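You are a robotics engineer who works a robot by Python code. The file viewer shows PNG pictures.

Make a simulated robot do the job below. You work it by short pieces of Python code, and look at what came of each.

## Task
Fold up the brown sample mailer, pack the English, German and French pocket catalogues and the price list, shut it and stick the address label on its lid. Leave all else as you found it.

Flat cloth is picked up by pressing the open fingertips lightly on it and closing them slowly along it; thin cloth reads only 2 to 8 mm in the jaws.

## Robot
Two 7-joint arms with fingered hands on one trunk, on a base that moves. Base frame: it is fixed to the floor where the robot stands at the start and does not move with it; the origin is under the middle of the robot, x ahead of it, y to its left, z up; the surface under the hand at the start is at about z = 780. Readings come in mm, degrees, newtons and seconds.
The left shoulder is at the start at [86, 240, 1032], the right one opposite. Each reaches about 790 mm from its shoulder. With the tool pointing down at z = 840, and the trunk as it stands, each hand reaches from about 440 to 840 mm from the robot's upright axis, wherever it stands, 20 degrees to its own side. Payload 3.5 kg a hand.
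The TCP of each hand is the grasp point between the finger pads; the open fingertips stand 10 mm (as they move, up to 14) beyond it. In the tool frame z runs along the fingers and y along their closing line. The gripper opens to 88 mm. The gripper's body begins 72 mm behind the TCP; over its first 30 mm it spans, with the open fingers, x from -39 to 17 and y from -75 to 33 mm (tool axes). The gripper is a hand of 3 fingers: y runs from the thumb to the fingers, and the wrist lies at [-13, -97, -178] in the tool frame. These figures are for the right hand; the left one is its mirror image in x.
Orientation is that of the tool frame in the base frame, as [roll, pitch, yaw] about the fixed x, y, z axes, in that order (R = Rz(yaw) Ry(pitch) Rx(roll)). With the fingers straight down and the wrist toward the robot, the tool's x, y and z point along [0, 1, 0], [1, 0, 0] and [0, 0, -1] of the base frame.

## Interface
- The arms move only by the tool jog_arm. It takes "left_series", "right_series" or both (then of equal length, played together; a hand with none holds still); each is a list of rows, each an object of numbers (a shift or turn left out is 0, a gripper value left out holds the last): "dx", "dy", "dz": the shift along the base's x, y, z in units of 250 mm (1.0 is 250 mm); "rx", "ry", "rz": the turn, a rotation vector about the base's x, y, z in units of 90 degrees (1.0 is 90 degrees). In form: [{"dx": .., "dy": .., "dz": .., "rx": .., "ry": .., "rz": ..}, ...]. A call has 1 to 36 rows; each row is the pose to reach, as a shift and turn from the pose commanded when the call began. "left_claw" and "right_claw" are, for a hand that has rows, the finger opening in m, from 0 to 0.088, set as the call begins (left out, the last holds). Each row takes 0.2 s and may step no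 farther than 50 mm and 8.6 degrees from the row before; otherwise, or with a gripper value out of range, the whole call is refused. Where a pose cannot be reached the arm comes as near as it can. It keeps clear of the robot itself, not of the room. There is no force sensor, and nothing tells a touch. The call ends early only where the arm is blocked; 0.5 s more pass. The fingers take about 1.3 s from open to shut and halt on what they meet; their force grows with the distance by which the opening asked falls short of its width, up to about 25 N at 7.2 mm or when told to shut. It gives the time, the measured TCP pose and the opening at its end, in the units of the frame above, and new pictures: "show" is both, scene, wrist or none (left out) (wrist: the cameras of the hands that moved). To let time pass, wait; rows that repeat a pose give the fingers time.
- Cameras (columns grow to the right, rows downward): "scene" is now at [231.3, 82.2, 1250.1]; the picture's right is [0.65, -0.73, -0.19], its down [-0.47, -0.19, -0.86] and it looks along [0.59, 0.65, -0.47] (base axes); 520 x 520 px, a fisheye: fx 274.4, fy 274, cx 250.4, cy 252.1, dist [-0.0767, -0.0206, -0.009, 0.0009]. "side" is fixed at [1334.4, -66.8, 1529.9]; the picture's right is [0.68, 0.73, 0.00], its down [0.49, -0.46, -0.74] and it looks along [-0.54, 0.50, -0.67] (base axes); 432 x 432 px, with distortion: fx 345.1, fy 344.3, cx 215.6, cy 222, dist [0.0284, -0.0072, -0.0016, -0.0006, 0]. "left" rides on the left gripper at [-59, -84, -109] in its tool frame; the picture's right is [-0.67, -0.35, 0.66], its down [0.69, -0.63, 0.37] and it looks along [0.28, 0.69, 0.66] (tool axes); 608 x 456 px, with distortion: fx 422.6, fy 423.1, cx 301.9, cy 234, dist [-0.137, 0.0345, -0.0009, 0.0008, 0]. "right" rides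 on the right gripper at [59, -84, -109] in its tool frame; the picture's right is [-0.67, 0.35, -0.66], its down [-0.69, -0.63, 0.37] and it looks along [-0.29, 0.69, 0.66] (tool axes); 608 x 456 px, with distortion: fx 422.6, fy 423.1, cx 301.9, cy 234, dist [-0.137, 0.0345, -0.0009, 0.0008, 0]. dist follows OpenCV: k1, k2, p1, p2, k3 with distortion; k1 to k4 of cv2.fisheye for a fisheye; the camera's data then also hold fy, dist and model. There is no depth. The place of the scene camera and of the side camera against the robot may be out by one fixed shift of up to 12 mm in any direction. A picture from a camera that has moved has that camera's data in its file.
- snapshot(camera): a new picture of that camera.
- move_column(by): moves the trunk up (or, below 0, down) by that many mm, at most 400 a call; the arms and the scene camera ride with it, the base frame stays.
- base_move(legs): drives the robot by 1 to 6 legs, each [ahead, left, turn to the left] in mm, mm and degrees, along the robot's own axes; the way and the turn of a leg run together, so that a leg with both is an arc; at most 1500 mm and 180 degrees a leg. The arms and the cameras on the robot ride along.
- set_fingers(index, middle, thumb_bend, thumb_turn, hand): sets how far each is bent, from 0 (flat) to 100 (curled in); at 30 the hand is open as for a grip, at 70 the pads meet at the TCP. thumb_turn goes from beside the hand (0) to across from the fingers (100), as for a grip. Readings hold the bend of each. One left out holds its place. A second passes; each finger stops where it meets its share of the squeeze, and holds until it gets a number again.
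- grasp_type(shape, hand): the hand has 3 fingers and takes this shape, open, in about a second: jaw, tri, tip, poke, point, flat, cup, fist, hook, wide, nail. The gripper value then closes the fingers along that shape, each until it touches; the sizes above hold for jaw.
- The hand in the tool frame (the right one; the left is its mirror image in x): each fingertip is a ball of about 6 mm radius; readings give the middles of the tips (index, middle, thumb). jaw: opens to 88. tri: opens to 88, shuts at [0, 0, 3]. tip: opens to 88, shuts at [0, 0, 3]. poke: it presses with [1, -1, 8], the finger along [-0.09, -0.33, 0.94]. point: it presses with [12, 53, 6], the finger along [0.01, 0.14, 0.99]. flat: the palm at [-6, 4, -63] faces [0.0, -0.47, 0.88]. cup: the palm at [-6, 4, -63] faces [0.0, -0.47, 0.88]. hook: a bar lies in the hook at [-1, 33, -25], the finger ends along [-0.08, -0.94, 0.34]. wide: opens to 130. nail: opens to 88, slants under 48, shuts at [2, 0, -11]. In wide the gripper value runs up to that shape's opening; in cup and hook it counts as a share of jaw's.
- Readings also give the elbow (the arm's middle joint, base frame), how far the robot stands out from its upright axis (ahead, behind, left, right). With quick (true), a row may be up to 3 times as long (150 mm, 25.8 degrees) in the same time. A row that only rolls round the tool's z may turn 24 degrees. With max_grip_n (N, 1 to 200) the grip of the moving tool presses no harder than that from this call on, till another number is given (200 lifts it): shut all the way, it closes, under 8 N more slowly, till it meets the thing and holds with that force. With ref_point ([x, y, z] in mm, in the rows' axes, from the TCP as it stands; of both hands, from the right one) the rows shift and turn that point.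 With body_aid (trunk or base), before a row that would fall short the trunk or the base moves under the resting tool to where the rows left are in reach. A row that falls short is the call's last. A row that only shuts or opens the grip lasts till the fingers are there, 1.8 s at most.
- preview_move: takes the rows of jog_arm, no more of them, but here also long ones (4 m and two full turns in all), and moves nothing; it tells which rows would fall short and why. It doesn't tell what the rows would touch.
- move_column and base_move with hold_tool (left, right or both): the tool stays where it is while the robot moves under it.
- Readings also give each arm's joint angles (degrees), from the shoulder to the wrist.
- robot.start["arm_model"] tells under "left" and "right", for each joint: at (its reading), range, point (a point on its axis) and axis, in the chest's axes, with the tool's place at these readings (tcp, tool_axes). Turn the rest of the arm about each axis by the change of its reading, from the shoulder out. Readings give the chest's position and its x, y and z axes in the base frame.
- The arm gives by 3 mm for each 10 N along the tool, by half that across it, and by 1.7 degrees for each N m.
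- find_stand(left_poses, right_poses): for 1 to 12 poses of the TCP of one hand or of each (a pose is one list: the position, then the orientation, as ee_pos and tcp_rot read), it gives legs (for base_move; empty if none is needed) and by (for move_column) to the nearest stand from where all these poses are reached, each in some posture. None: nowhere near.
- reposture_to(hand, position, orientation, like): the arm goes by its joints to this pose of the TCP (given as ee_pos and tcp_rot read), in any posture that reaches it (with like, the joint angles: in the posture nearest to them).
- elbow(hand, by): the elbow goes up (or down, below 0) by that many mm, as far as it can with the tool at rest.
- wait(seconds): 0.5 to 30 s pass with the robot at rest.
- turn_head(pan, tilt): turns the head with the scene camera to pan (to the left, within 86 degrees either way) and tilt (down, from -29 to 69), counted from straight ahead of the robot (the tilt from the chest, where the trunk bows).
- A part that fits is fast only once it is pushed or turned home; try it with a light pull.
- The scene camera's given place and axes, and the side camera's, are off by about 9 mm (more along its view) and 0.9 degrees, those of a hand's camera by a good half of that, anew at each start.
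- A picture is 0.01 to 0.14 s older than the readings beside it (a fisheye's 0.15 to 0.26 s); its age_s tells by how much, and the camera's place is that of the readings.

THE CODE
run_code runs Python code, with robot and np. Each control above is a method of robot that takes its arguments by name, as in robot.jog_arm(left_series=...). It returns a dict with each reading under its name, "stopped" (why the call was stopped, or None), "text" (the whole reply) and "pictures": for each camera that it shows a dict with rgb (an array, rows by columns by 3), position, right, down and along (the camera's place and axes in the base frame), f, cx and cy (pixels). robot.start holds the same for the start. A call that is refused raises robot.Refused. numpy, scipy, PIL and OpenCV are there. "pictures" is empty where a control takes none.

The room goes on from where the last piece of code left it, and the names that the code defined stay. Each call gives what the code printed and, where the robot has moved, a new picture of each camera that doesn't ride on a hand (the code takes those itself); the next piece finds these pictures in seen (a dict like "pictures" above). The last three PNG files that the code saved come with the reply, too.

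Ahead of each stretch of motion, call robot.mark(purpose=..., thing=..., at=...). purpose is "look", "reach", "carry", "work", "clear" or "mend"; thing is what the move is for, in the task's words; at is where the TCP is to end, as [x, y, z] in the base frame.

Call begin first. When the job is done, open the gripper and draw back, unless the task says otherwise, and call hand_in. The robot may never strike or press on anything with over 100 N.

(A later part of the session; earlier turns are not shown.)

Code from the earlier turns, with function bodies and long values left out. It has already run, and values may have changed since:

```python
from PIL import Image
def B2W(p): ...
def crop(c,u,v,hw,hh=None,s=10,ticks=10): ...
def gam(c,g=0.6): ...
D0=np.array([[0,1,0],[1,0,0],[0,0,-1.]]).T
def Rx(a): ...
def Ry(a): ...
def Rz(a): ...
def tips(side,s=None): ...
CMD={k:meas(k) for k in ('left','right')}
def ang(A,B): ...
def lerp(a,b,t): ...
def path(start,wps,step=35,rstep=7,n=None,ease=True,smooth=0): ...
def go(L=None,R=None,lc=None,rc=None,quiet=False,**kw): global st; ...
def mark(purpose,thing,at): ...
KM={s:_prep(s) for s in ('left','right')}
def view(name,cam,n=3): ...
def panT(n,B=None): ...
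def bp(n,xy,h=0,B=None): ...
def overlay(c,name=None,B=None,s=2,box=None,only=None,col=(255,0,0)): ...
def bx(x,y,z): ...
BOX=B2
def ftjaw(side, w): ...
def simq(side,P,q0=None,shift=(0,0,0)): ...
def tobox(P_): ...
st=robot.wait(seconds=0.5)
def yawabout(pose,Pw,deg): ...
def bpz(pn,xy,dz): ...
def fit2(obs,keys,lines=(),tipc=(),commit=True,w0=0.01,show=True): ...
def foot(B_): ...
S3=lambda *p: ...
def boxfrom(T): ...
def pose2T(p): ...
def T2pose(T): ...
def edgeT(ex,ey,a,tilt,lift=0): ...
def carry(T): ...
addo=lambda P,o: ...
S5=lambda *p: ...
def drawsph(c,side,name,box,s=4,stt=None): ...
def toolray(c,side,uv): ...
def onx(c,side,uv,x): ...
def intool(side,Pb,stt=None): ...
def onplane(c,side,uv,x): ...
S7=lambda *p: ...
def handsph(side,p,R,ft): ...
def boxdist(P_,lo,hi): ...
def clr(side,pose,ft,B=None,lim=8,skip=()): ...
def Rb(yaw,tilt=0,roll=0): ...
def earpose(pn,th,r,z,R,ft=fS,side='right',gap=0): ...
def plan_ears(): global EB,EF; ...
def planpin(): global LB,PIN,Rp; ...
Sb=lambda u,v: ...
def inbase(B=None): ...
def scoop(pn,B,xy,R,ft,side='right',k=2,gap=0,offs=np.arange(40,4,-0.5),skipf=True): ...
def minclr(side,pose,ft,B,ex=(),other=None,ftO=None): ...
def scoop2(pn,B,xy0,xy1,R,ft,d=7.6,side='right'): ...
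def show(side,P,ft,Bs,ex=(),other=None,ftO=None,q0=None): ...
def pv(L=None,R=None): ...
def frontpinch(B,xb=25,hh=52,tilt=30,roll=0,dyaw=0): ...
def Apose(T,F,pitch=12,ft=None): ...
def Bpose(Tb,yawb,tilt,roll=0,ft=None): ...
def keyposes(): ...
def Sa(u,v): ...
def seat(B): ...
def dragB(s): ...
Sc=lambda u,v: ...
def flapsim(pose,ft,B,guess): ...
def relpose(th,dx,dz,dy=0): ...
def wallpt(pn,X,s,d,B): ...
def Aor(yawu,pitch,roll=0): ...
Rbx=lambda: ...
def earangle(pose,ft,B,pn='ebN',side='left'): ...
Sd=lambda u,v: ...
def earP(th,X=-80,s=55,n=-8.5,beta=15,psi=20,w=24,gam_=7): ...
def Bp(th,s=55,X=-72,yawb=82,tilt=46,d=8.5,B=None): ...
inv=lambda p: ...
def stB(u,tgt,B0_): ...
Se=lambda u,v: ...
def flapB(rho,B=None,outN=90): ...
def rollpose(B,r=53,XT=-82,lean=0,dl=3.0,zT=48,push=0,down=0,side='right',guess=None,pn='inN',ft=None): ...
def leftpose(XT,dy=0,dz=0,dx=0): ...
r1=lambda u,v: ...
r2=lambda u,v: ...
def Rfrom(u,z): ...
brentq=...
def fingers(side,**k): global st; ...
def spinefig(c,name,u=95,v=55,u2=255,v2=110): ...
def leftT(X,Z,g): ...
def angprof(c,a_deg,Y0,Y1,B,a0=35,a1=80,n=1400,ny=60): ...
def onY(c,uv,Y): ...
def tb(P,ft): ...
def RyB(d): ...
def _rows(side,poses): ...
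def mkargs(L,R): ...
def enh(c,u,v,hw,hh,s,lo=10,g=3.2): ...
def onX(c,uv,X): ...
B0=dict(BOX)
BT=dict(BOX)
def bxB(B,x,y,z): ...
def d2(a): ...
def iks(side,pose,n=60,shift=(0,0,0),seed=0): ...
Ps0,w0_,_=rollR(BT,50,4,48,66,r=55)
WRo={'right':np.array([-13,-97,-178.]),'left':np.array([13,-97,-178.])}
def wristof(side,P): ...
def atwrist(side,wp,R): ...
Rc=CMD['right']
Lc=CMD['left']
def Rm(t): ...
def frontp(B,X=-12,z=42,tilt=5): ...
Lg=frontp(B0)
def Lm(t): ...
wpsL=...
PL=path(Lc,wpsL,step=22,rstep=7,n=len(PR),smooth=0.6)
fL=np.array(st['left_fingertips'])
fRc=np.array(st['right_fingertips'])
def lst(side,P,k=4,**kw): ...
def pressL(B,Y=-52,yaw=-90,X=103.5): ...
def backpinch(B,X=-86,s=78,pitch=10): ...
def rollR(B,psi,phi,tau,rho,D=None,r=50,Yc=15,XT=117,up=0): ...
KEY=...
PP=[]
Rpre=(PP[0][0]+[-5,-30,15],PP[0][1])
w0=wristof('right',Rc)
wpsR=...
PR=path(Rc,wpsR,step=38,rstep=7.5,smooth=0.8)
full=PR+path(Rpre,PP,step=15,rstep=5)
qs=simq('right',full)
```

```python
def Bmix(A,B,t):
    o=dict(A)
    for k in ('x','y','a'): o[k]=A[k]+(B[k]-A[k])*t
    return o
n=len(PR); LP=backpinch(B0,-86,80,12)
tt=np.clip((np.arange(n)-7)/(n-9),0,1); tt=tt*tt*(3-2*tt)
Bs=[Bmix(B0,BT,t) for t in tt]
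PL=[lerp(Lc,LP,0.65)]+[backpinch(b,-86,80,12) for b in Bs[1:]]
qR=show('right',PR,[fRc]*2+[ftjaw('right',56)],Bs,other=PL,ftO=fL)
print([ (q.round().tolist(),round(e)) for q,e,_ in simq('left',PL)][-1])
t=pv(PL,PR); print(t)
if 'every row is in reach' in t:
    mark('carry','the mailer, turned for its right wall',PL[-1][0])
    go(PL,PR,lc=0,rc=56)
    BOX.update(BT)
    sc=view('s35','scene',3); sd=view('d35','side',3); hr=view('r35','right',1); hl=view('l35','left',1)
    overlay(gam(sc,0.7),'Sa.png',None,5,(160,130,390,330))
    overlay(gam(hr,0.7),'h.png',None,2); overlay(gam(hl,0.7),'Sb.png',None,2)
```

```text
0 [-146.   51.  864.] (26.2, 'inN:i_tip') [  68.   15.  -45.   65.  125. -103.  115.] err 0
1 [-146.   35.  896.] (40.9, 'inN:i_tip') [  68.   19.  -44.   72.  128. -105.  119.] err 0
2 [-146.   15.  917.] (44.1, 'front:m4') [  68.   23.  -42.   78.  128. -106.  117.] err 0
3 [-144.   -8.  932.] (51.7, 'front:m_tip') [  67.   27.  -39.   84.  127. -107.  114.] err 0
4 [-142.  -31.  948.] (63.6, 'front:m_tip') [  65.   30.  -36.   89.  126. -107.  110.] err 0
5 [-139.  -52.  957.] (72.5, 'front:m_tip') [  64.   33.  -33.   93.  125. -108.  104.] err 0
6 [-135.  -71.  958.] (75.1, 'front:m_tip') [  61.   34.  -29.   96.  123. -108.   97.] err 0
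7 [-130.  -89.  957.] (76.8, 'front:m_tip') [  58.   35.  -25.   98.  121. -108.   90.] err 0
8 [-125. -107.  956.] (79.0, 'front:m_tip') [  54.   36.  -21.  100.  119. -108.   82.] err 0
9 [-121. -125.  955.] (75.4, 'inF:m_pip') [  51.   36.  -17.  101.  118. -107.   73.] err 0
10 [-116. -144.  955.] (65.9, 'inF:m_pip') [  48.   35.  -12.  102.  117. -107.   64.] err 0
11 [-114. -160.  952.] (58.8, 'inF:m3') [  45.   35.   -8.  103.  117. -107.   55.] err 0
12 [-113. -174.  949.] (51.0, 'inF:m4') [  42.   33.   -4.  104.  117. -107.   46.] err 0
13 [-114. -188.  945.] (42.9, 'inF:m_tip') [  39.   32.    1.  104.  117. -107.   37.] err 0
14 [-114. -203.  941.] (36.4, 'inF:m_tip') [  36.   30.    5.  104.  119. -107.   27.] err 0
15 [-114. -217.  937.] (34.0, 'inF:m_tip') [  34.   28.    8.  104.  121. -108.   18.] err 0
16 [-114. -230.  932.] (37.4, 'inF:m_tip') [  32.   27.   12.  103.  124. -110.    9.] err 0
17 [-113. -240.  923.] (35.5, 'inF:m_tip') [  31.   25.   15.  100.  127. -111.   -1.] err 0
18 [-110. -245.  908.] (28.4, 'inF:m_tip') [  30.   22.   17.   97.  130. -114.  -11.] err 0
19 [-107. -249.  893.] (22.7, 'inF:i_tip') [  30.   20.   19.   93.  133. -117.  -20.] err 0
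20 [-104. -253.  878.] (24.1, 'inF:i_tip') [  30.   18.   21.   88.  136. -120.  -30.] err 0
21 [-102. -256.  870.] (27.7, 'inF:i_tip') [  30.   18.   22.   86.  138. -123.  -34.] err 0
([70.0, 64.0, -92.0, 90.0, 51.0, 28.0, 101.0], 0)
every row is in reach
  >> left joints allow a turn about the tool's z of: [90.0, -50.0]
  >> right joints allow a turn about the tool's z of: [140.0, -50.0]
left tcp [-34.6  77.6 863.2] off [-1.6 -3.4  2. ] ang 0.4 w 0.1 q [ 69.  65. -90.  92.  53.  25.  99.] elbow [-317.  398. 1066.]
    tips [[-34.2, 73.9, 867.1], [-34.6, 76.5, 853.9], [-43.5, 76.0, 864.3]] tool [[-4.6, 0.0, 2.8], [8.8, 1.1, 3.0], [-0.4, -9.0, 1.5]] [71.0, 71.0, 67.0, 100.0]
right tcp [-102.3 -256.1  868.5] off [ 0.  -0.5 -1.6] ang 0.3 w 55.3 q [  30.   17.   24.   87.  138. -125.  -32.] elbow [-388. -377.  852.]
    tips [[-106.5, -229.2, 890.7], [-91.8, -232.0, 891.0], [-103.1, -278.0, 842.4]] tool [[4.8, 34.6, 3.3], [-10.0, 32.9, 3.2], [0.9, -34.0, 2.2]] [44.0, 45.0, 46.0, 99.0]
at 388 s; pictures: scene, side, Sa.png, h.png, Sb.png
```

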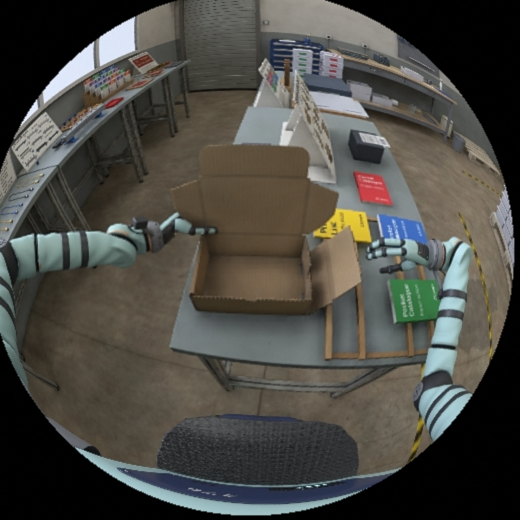

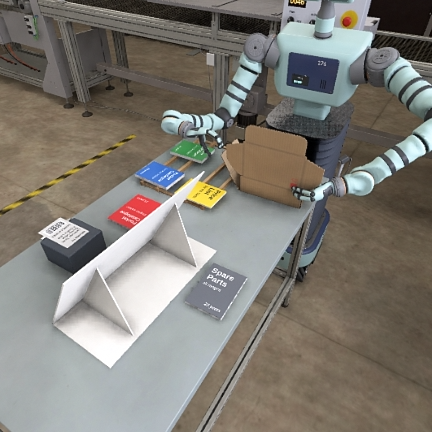

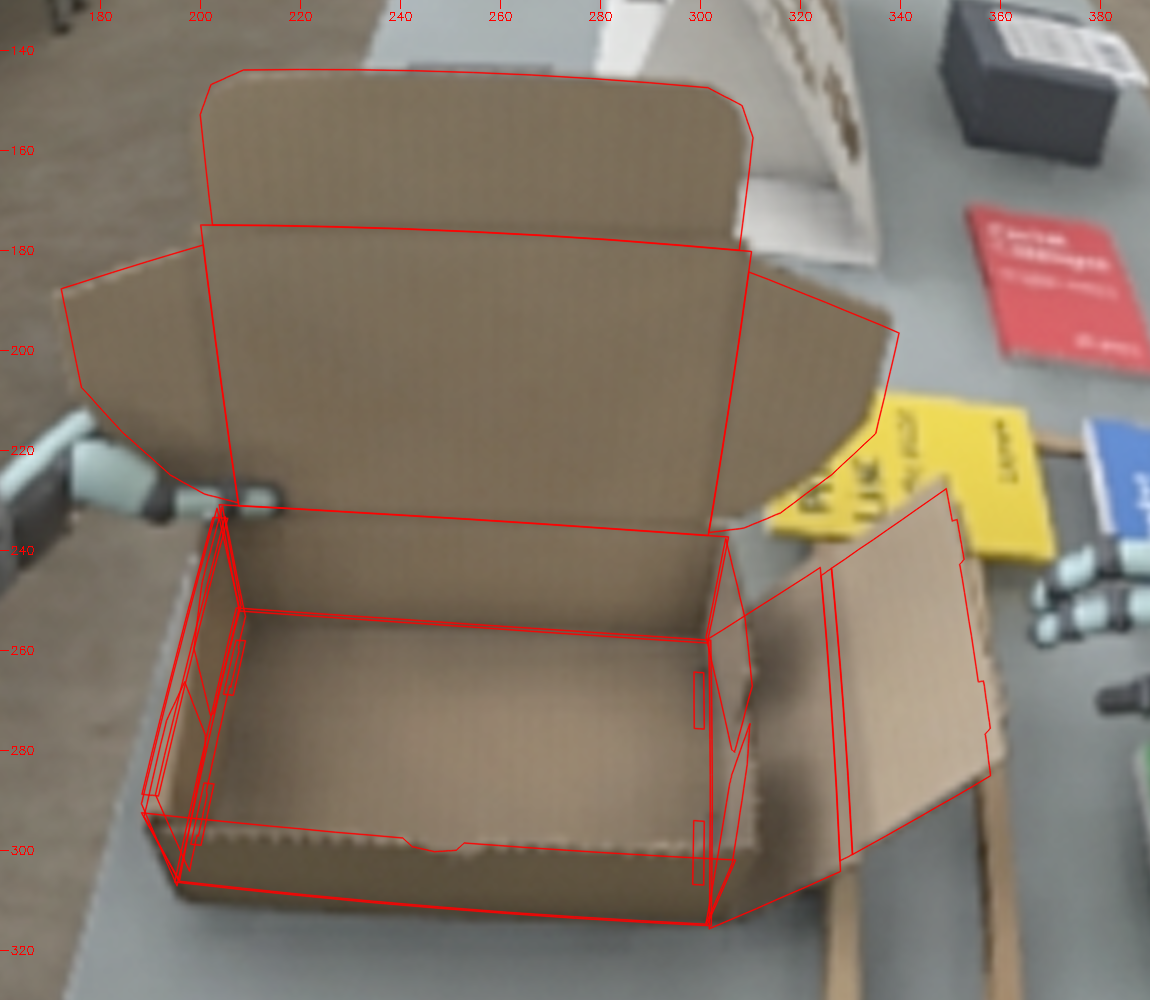

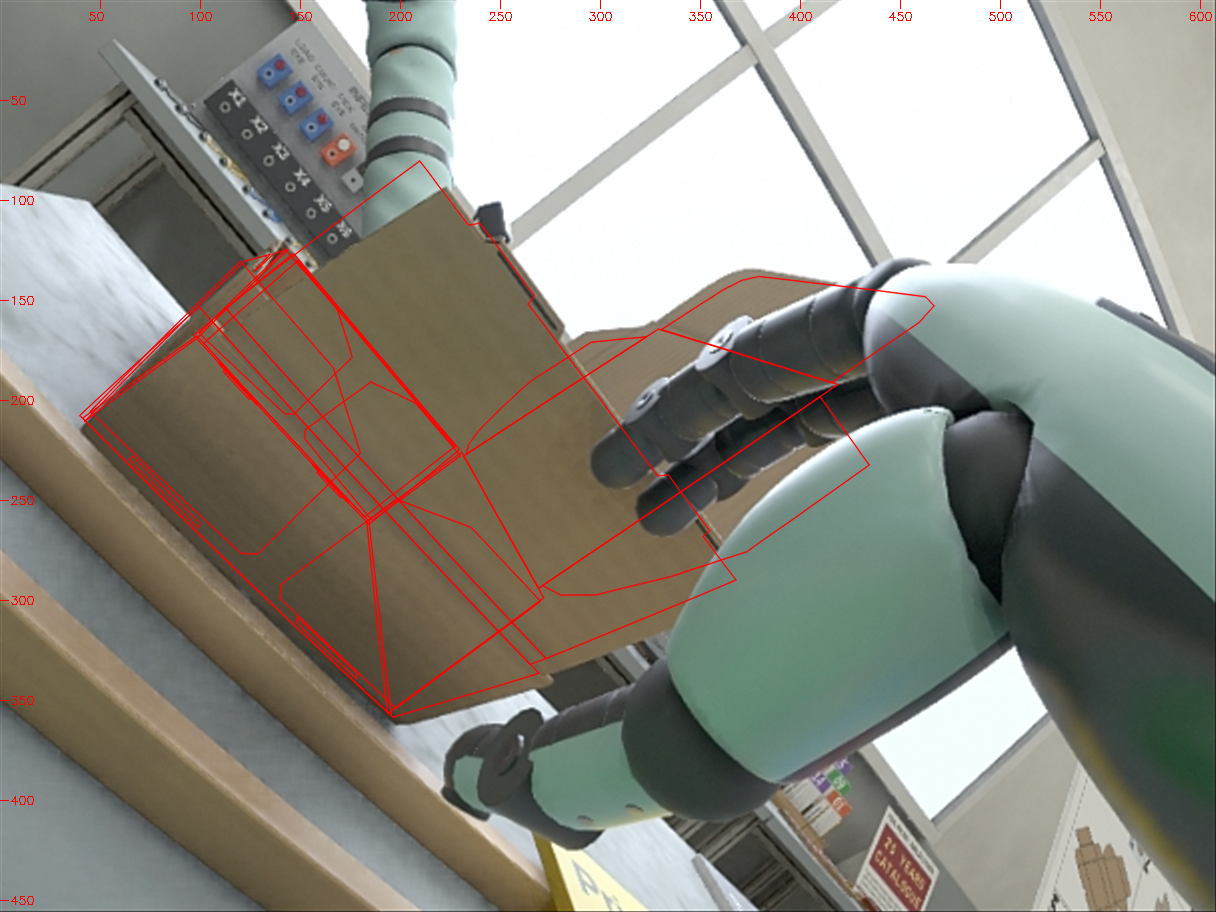

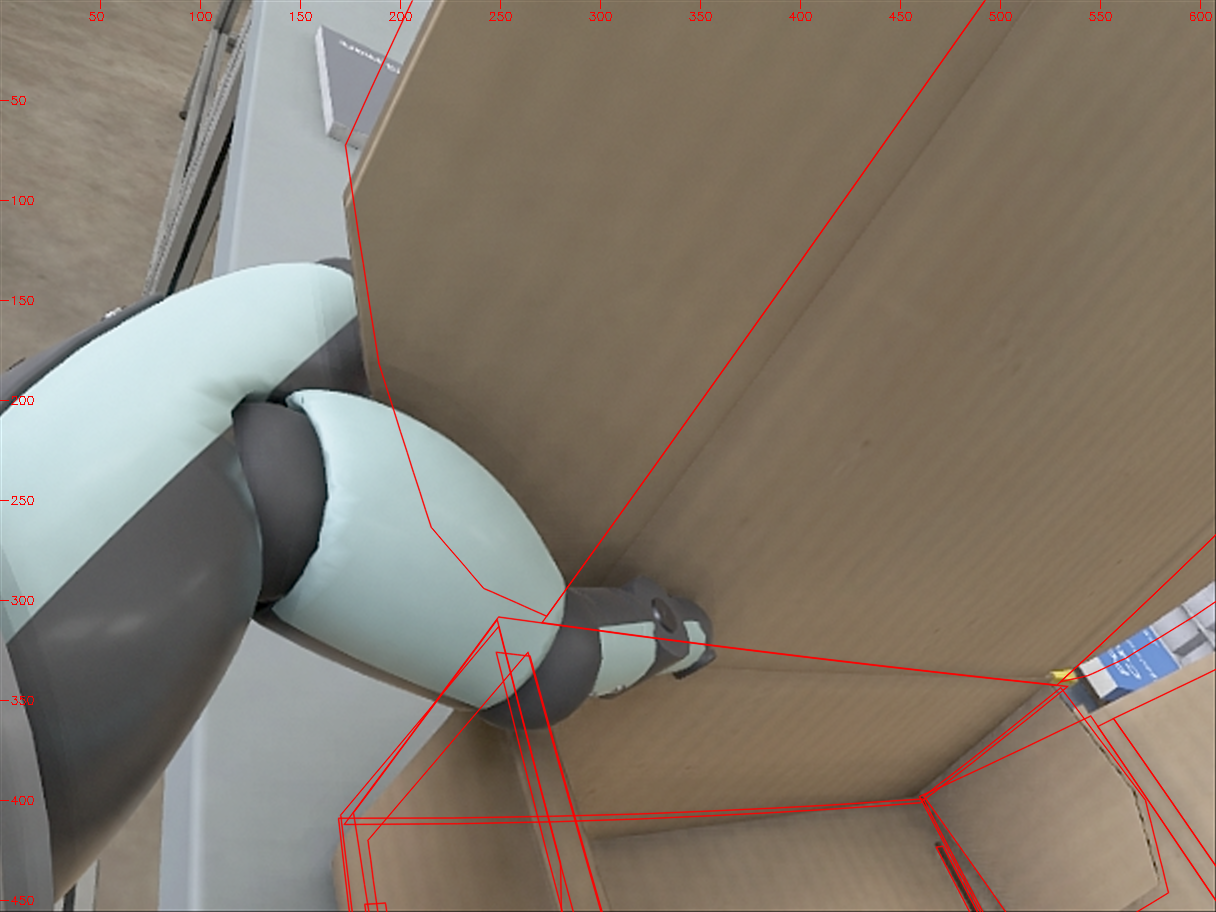

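```python
obs=[(sc,('front',(108.2,-140.5),-1),(310.8,299)),(sc,('front',(-108.2,-140.5),-1),(188.8,295.3)),
     (sc,('base',(-111,-73),-3),(196.3,310)),
     (sc,('lid',(99.5,280.8),0),(309.3,178)),(sc,('outF',(179.7,-72.5),-1),(331.5,303)),(sc,('inF',(254.2,-66),-1),(361,281.5)),(sc,('inF',(254.2,66),-1),(349.3,225.5)),
     (hr,('base',(110.5,-72.5),-3),(41,213)),(hr,('base',(110.5,72.5),-3),(199,361)),(hr,('outF',(179.7,-72.5),-2.7),(157,135)),(hr,('outF',(179.7,72.5),-2.7),(275.5,340)),(hr,('inF',(254.2,-66),-2.7),(222,94)),
     (hl,('back',(108.2,141.3),0),(526,338)),(hl,('base',(108.2,70),0),(458,396)),(hl,('base',(102,53),0),(468.5,421))]
lines=[(hl,('base',(-100,70),(100,70),0),(305,421)),(hl,('lid',(-100,141.3),(100,141.3),0),(370,331))]
B=fit2(obs,['x','y','a','front','back','outF','inF'],lines,commit=False)
B=fit2(obs,['x','y','a','front','back','outF','inF','pitch','roll','dz'],lines,commit=False)
overlay(gam(sc,0.7),'Sa.png',B,5,(160,130,390,330))
overlay(gam(hr,0.7),'h.png',B,2); overlay(gam(hl,0.7),'Sb.png',B,2);
```

```text
{'x': -111.3, 'y': -10.1, 'a': -86.7, 'front': 87.5, 'back': 85.6, 'outF': 73.3, 'inF': -32.0} resid [[1.1, -0.0], [3.6, 0.5], [1.8, 1.3], [0.4, -0.1], [-8.4, -4.4], [-4.4, -1.3], [-5.0, -1.9], [-3.3, 7.5], [-0.7, 5.5], [-32.8, 14.4], [4.0, -19.9], [0.7, 3.6], [3.0, -2.2], [0.7, -0.9], [-2.1, -3.5]] [4.4, 0.1]
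{'x': -109.4, 'y': -12.1, 'a': -89.5, 'front': 79.3, 'back': 87.3, 'outF': 67.6, 'inF': -39.9, 'pitch': -3.5, 'roll': -4.9, 'dz': -2.2} resid [[-1.1, 0.8], [1.2, -0.6], [1.9, -1.3], [-3.3, -1.4], [-6.9, -7.5], [-0.0, -2.2], [0.7, 1.9], [6.7, -9.3], [-5.4, 8.4], [-17.5, 4.8], [4.7, -10.7], [5.5, 7.9], [1.2, -0.8], [5.6, 4.0], [3.1, 0.3]] [3.2, -0.7]
at 388 s; pictures: Sa.png, h.png, Sb.png
```

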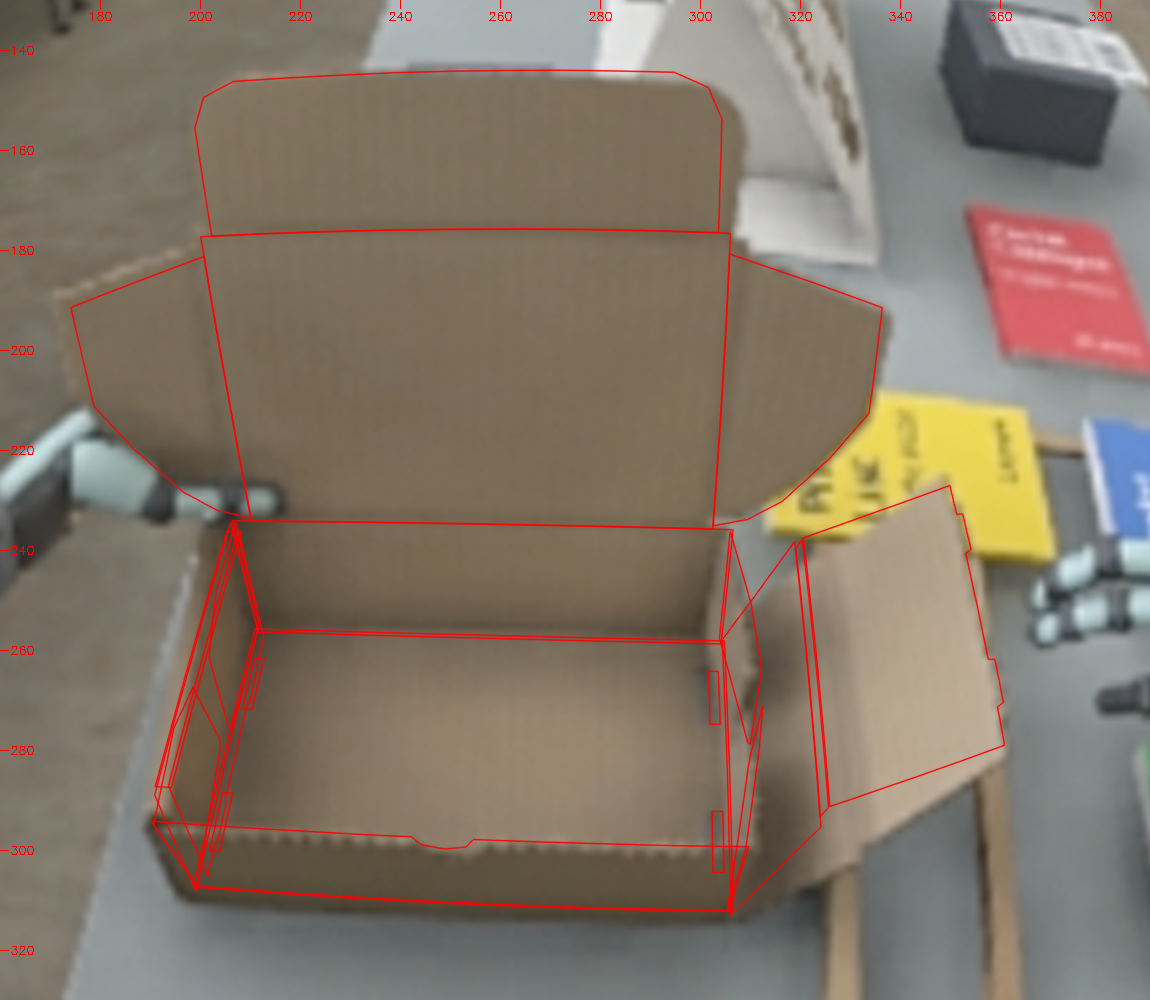

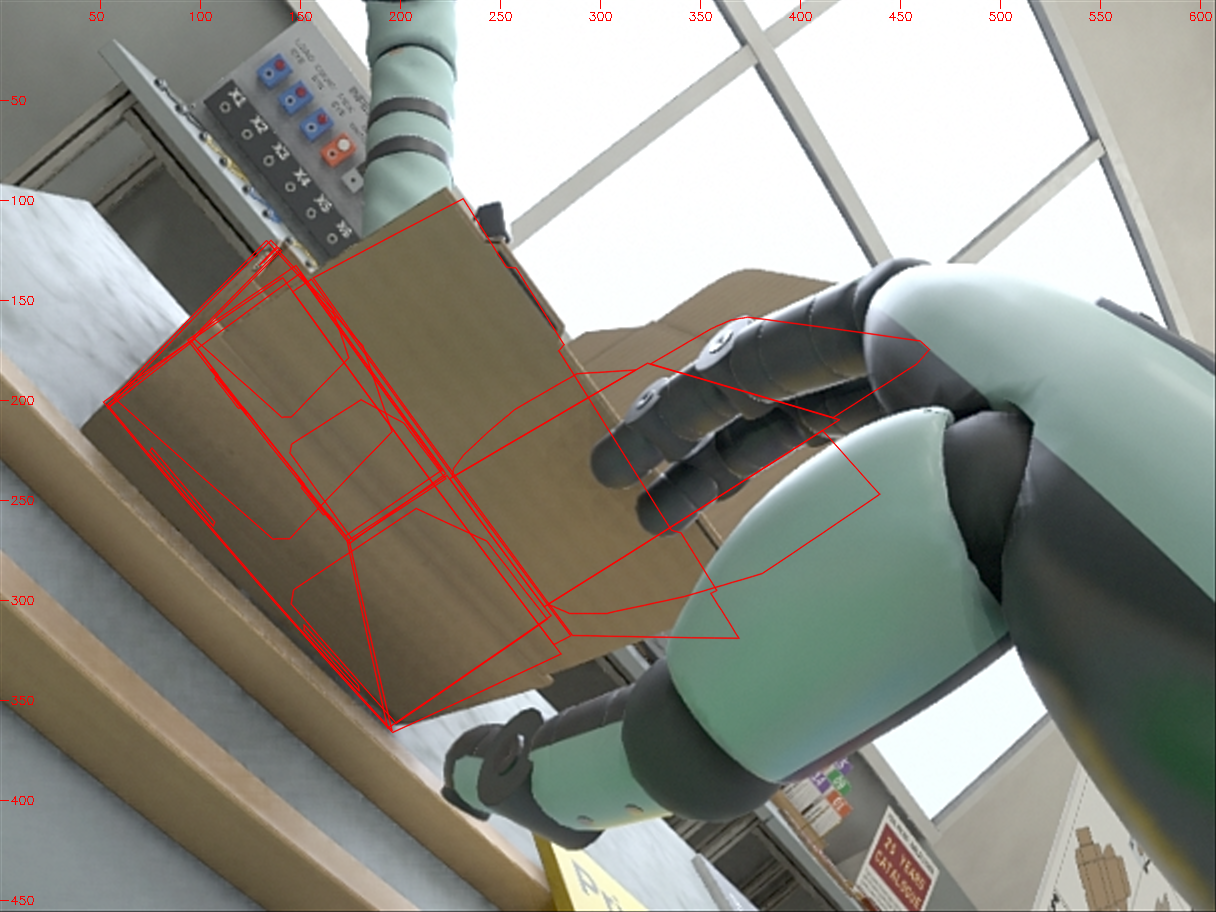

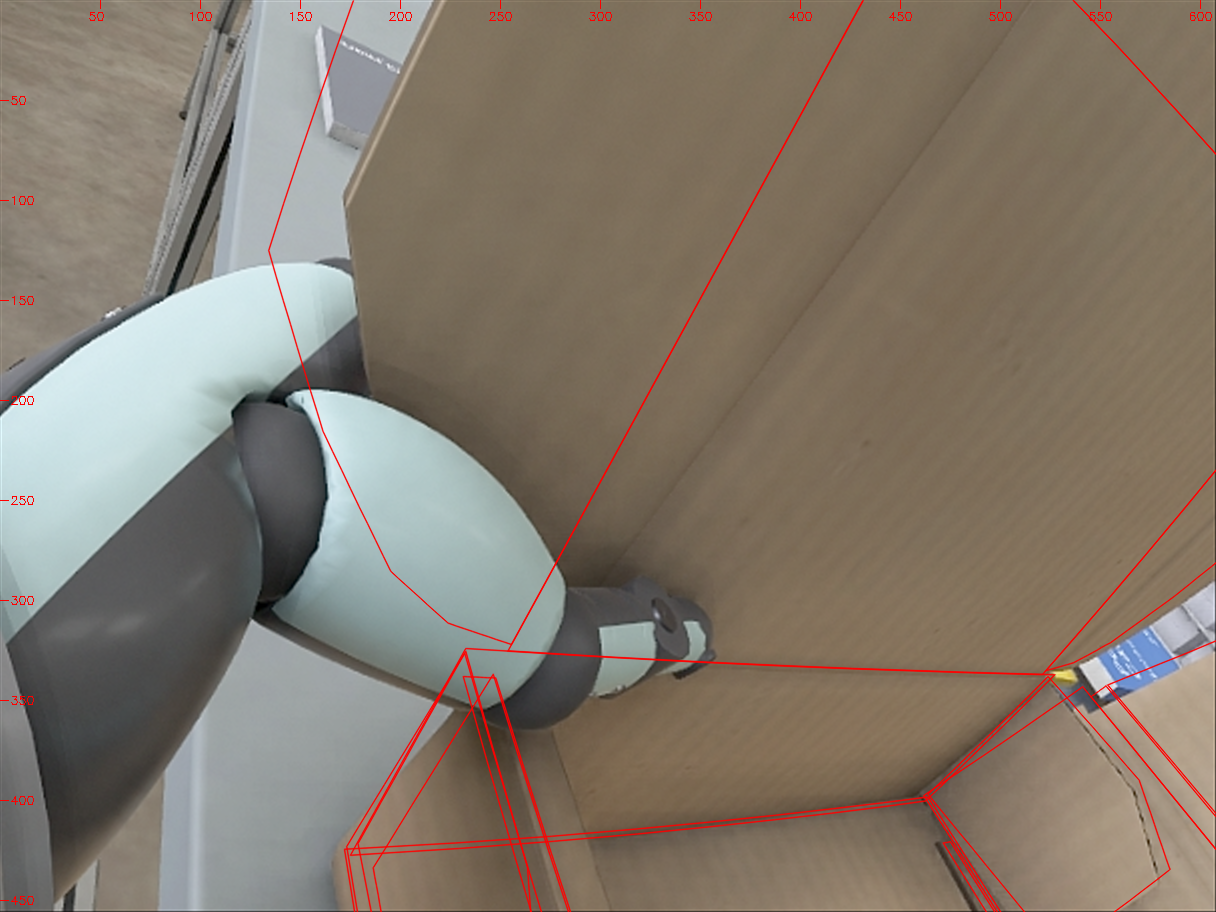

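```python
obs=[o for o in obs if o[2]!=(157,135)]
lines+=[(hl,('lid',(-99.5,143),(-99.5,280),0),(400,160)),(hl,('spN',(-186.2,-60),(-186.2,68),-2),(302,450))]
B=fit2(obs,['x','y','a','front','back','lid','outF','inF','pitch','roll','dz'],lines,commit=False)
B=fit2(obs,['x','y','a','front','back','lid','outF','inF'],lines,commit=True)
overlay(gam(sc,0.7),'Sa.png',B,5,(160,130,390,330))
overlay(gam(hr,0.7),'h.png',B,2); print(tobox(tips('left')).round(1),tobox(tips('right')).round(1))
```

```text
{'x': -113.5, 'y': -6.3, 'a': -86.9, 'front': 88.1, 'back': 84.8, 'lid': 2.3, 'outF': 54.0, 'inF': -2.8, 'pitch': -0.4, 'roll': -0.4, 'dz': 1.3} resid [[-1.0, -0.1], [1.1, 0.3], [-0.3, 1.7], [-1.4, 2.4], [-0.7, -1.7], [0.5, -0.3], [-0.6, -0.5], [-1.6, 0.2], [-1.8, -0.5], [-1.6, -0.1], [0.6, 0.8], [3.0, -2.3], [1.3, 1.3], [-1.3, -1.0]] [1.2, -0.3, 0.5, -0.4]
{'x': -113.1, 'y': -6.5, 'a': -86.9, 'front': 88.8, 'back': 84.6, 'lid': 1.5, 'outF': 55.6, 'inF': -2.1} resid [[-0.9, 0.1], [1.7, 0.2], [-0.1, 1.8], [-0.8, 2.5], [-1.4, -1.4], [-1.1, -0.1], [-1.9, -0.8], [-4.1, 3.5], [-2.9, 1.3], [-2.6, -0.2], [-0.8, 0.6], [1.3, -1.4], [-0.5, 1.7], [-3.3, -0.6]] [1.5, -0.6, 0.5, -1.1]
[[-76.   83.2  84.7]
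 [-78.6  83.   71.5]
 [-78.6  74.   81.9]] [[222.7  -5.6 108.3]
 [226.4   8.9 108.6]
 [271.6  -4.9  60. ]]
at 388 s; pictures: Sa.png, h.png
```

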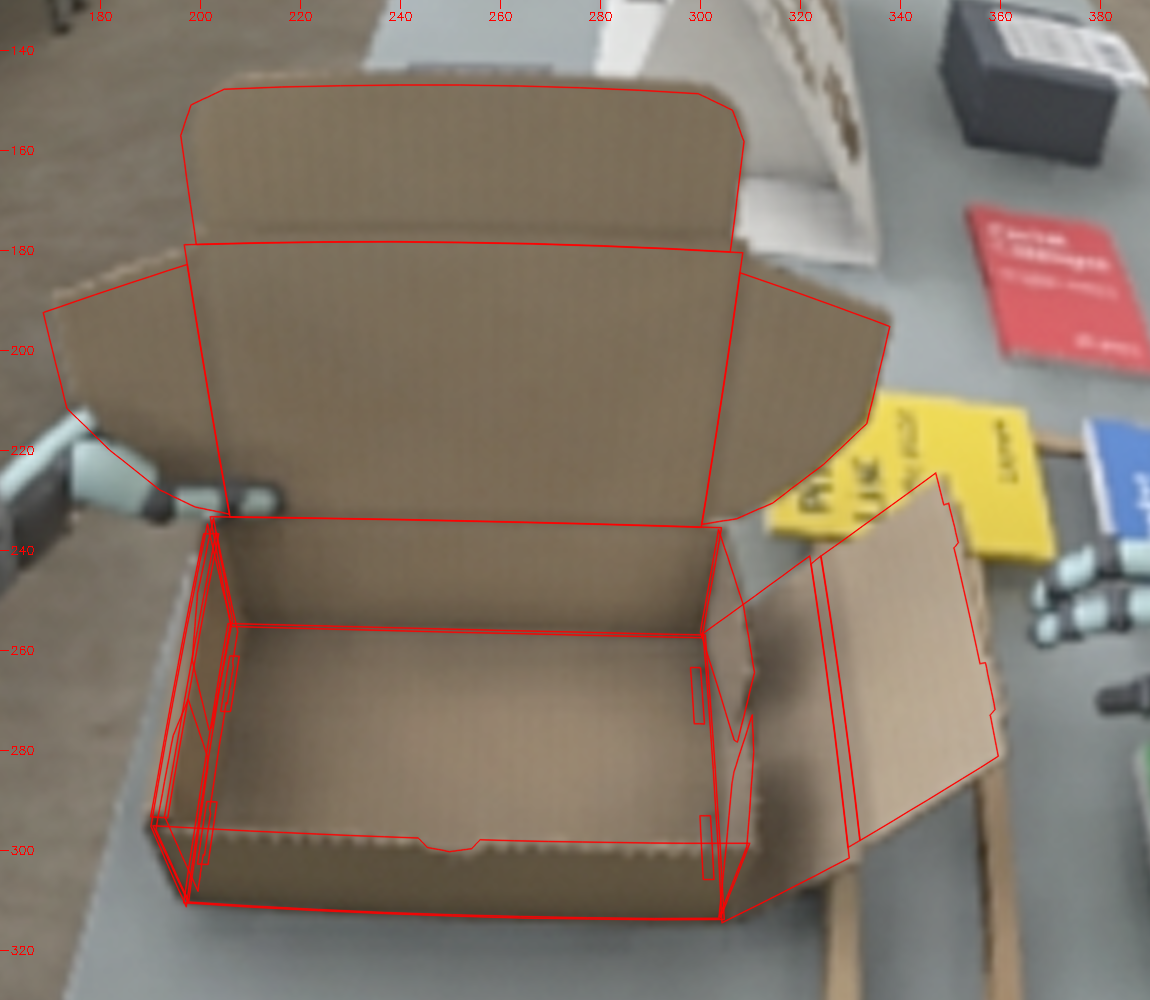

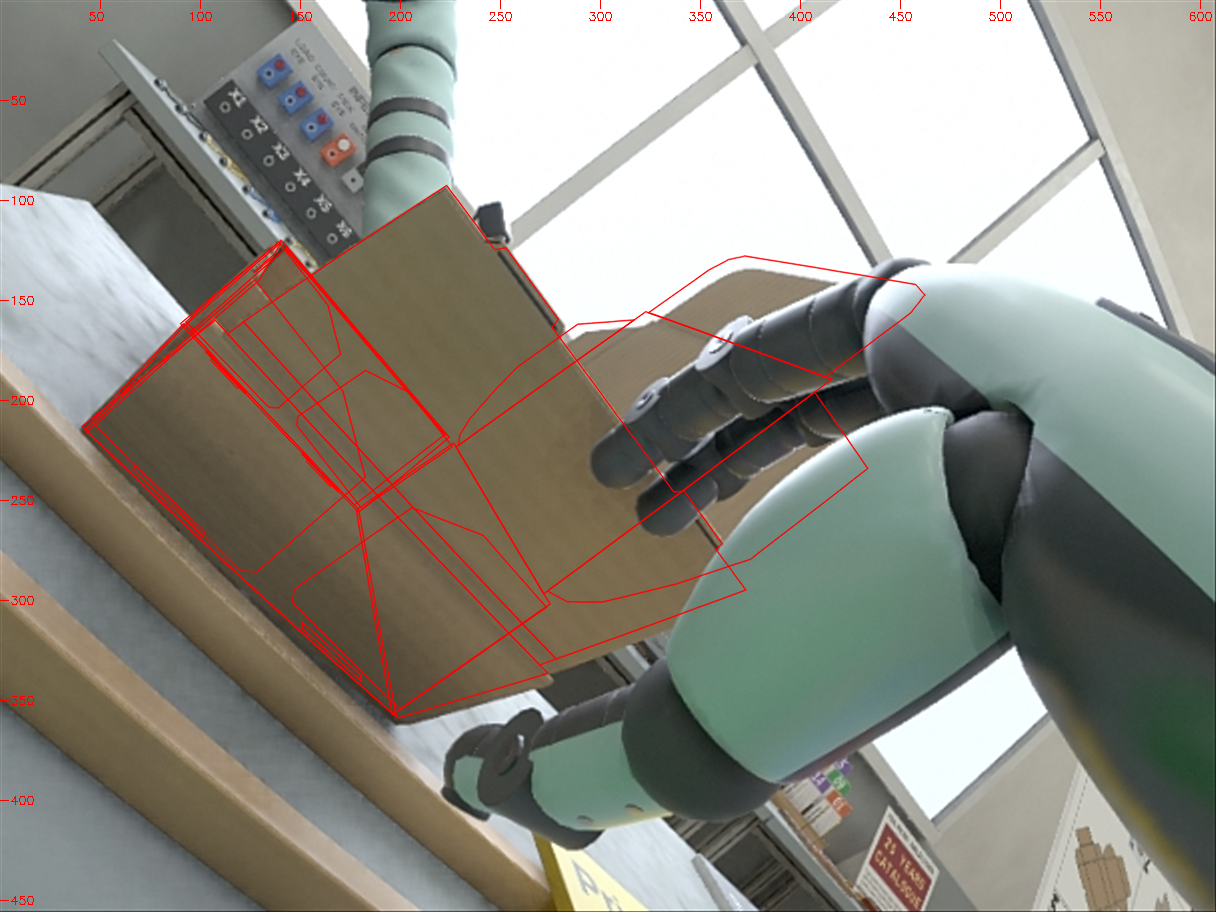

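```python
BOX.update(x=-113.3,y=-6.4,front=87.5,back=85,lid=1.5,outF=54.5,spF=0,inF=0)
B1=dict(BOX)
KEY=[(52,2,46,8,68),(70,10,44,10,68),(90,25,39,13,68),(90,50,33,16,68),(90,70,27,19,68),(90,90,22,22,68.5),(90,105,21,24,68)]
PP=[]
for a in KEY:
    P,w,Bn=rollR(B1,*a,r=52 if a[1]<100 else 50); PP.append(P)
    print(a,P[0].round(),round(w),clr('right',P,ftjaw('right',w),Bn,lim=5),tb(P,ftjaw('right',w))[2].round(1))
PR=path(CMD['right'],[(p[0],p[1],22 if i<3 else 13) for i,p in enumerate(PP)],rstep=5,smooth=0.4)
L0=CMD['left']; PL=path(L0,[(L0[0]+[0,0,-2.5],L0[1])],n=3,ease=False)
t=pv(PL,PR); print(len(PR),t)
for q,e,el in simq('right',PR)[::3]: print(q.round(),round(e),el.round())
```

```text
(52, 2, 46, 8, 68) [ -89. -224.  857.] 56 ['inF:m4:-2'] [241.  13.  48.]
(70, 10, 44, 10, 68) [ -91. -183.  882.] 56 ['inF:i_tip:0'] [201.1  12.9  73.6]
(90, 25, 39, 13, 68) [ -94. -127.  889.] 56 ['inF:i_tip:0'] [147.   12.9  83. ]
(90, 50, 33, 16, 68) [ -95. -108.  881.] 56 ['inF:i_tip:0'] [130.1  12.9  77.9]
(90, 70, 27, 19, 68) [-96. -97. 870.] 56 ['outF:t_tip:4', 'spF:t_tip:4', 'inF:i_tip:0'] [121.1  12.9  69.7]
(90, 90, 22, 22, 68.5) [-96. -91. 854.] 57 ['ebF:t_tip:1', 'outF:t_tip:-0', 'spF:t3:5', 'inF:i_tip:0'] [116.8  13.   57.2]
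(90, 105, 21, 24, 68) [-97. -92. 841.] 56 ['ebF:t_tip:2', 'outF:t_tip:0', 'inF:i_tip:0'] [117.4  13.   44.5]
13 every row is in reach
[  32.   16.   23.   84.  137. -125.  -33.] 0 [-377. -370.  853.]
[  35.   10.   20.   88.  129. -122.  -33.] 0 [-367. -335.  851.]
[  35.    1.   16.   97.  114. -118.  -31.] 0 [-372. -290.  846.]
[  34.   -5.   11.  104.   95. -117.  -34.] 0 [-385. -256.  843.]
[  30.   -9.    9.  106.   83. -114.  -43.] 0 [-407. -236.  837.]
at 388 s; pictures: scene, side
```

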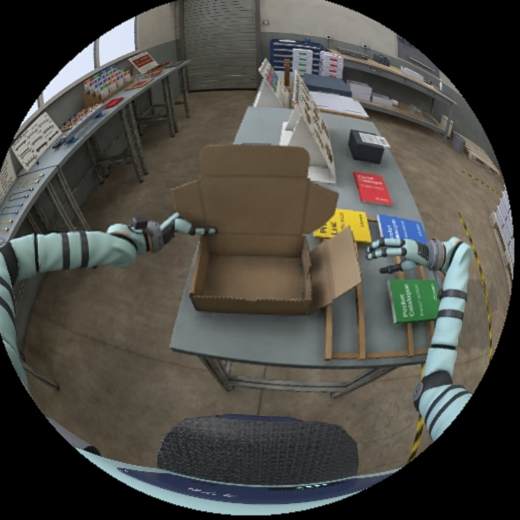

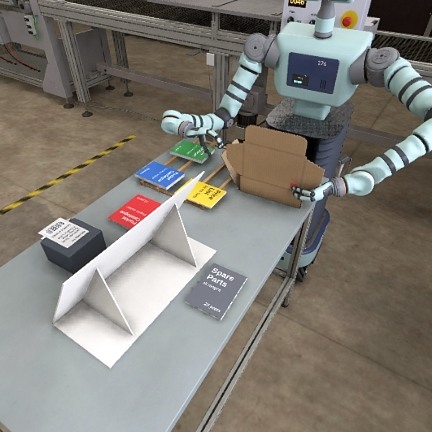

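```python
mark('work','right side wall of the mailer',PR[-1][0])
go(PL,PR)
BOX.update(outF=90,spF=52,inF=53,efF=90,ebF=90)
print(tobox(tips('left')).round(1),tobox(tips('right')).round(1))
sc=view('s36','scene',2); hr=view('r36','right',1); hl=view('l36','left',1)
overlay(gam(sc,0.7),'Sa.png',None,5,(160,130,390,330))
overlay(gam(hr,0.7),'h.png',None,2); overlay(gam(hl,0.7),'Sb.png',None,2);
```

```text
>> left joints allow a turn about the tool's z of: [90.0, -50.0]
  >> right joints allow a turn about the tool's z of: [50.0, -300.0]
left tcp [-34.4  79.1 861.3] off [-1.4 -1.9  2.6] ang 0.3 w 0.1 q [ 69.  64. -90.  92.  52.  26.  99.] elbow [-319.  402. 1066.]
    tips [[-32.8, 75.4, 865.5], [-34.8, 77.6, 852.7], [-43.0, 76.7, 863.0]] tool [[-5.0, 1.1, 2.7], [8.1, 0.5, 3.2], [-1.2, -8.8, 2.2]] [71.0, 71.0, 67.0, 100.0]
right tcp [-96.1 -92.9 842.1] off [ 0.5 -1.3  1. ] ang 0.2 w 56.2 q [ 30.  13.  -8. 106.  87. -89. -40.] elbow [-389. -344.  842.]
    tips [[-100.9, -57.7, 850.9], [-87.3, -62.1, 855.0], [-93.7, -124.8, 827.3]] tool [[4.5, 36.2, 3.0], [-10.0, 32.9, 3.2], [0.4, -35.2, 2.3]] [43.0, 45.0, 45.0, 99.0]
[[-77.3  84.9  83.1]
 [-79.6  83.   70.3]
 [-79.1  74.7  80.6]] [[ 51.9   9.6  68.5]
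 [ 57.   22.9  72.6]
 [119.3  13.   44.9]]
at 391 s; pictures: scene, side, Sa.png, h.png, Sb.png
```

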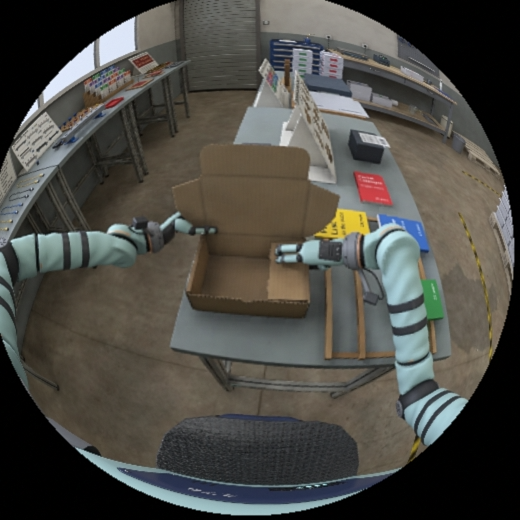

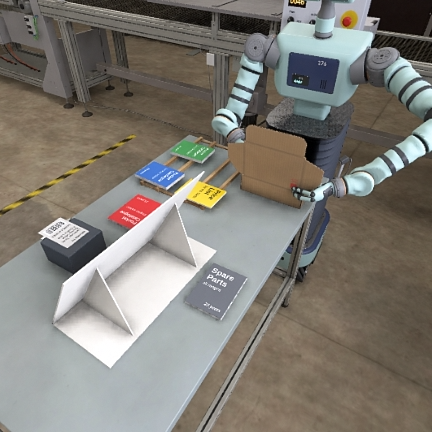

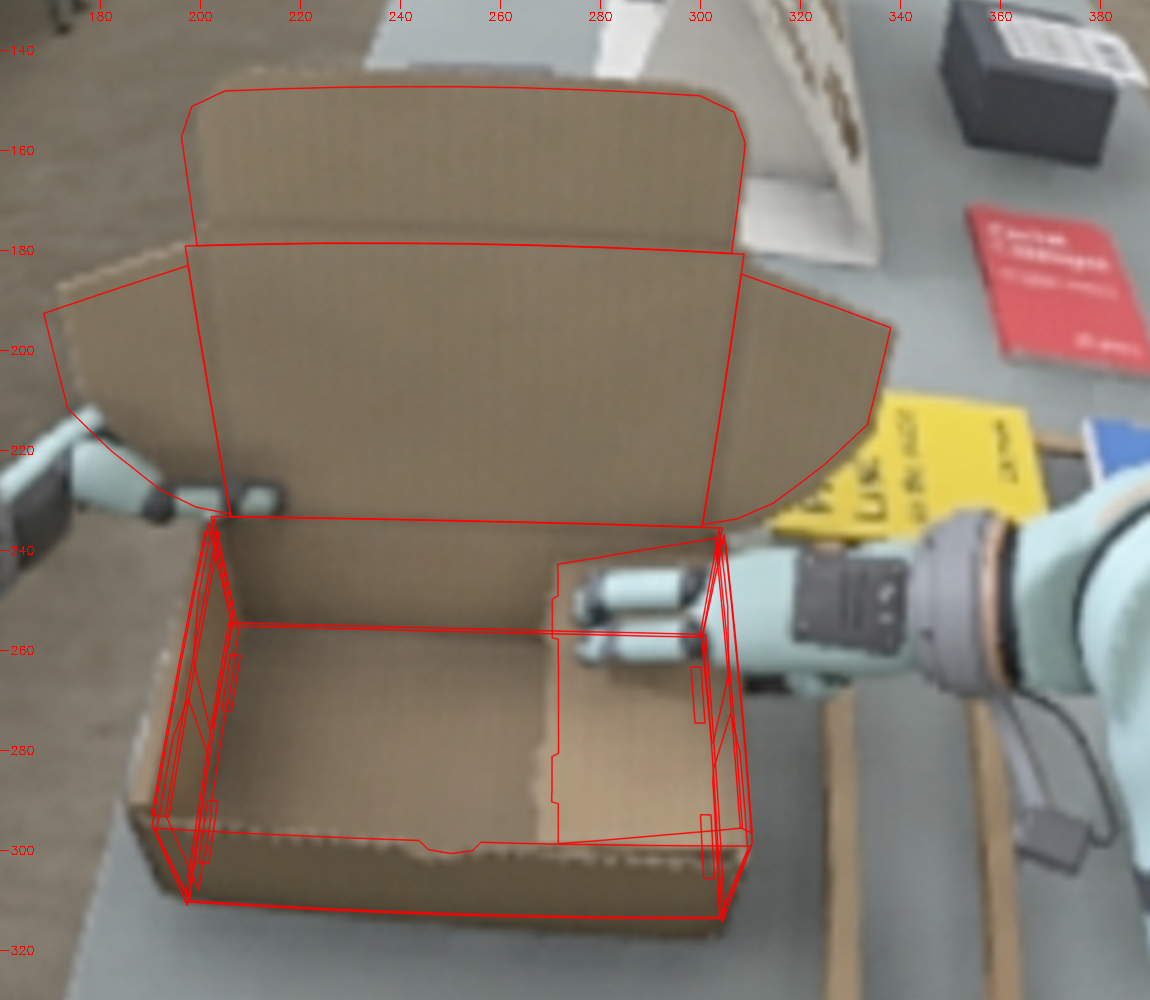

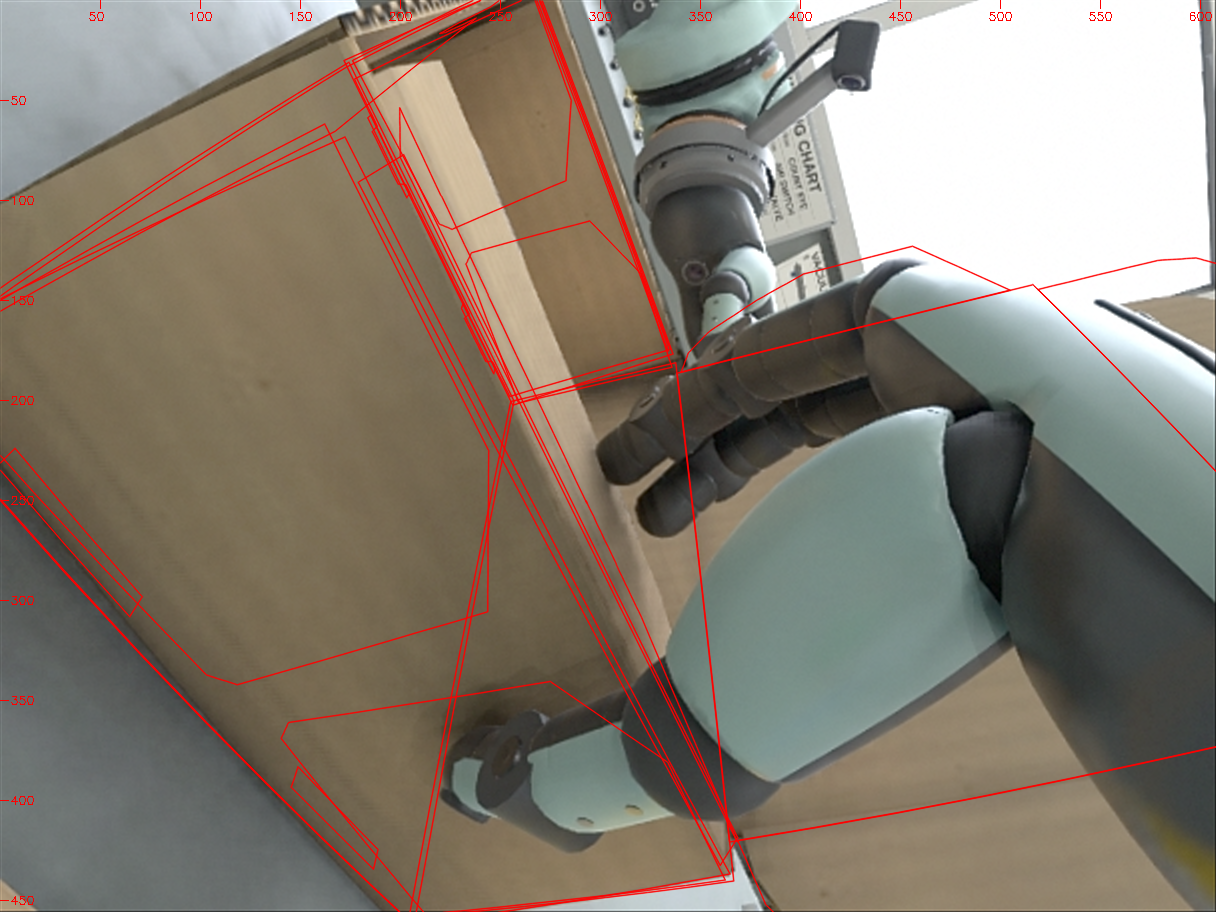

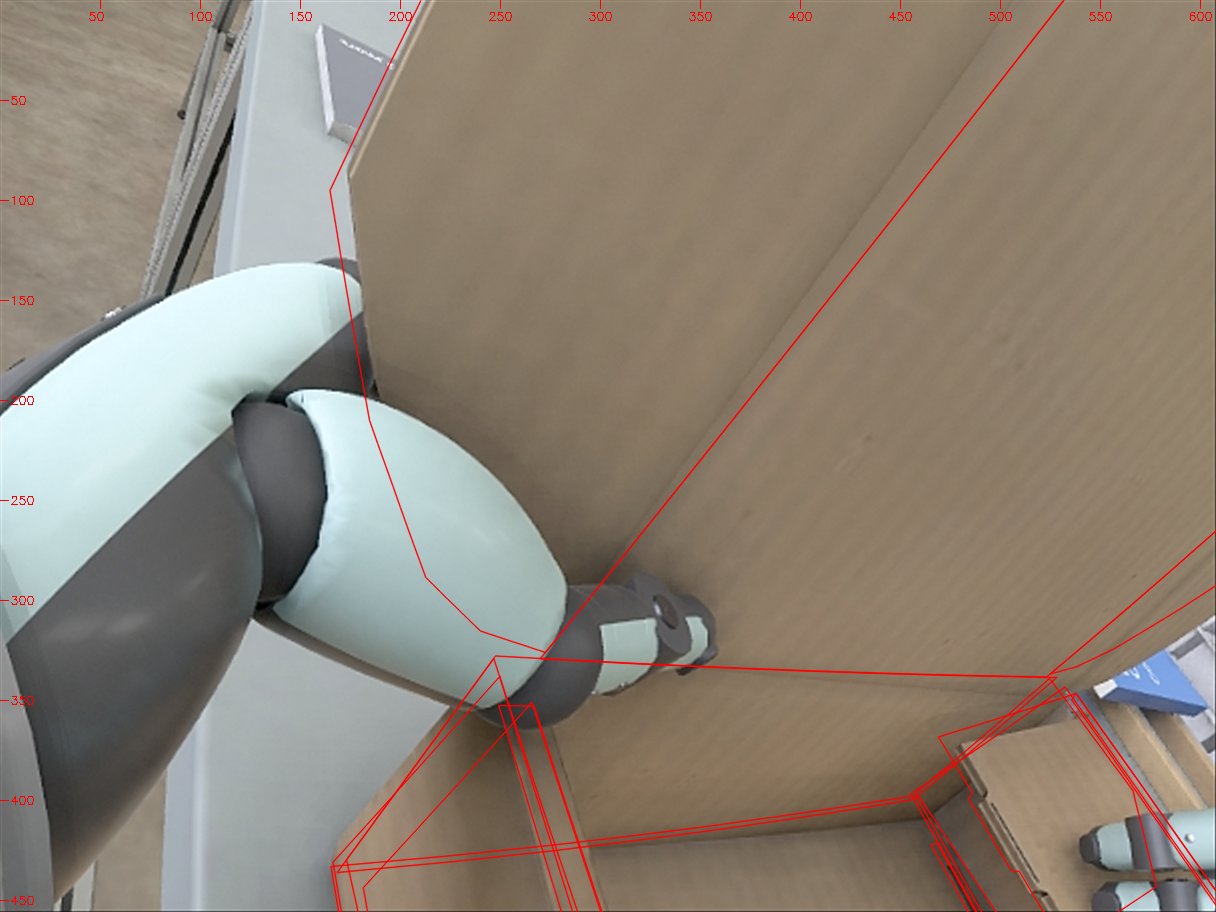

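```python
Image.fromarray(crop(gam(hr,0.7),200,45,60,45,9,10)).save('Sa.png')
Image.fromarray(crop(gam(hr,0.6),200,340,200,116,3,20)).save('h.png')
Image.fromarray(crop(gam(hl,0.7),520,390,80,66,7,10)).save('Sb.png')
```

```text
at 391 s; pictures: Sa.png, h.png, Sb.png
```

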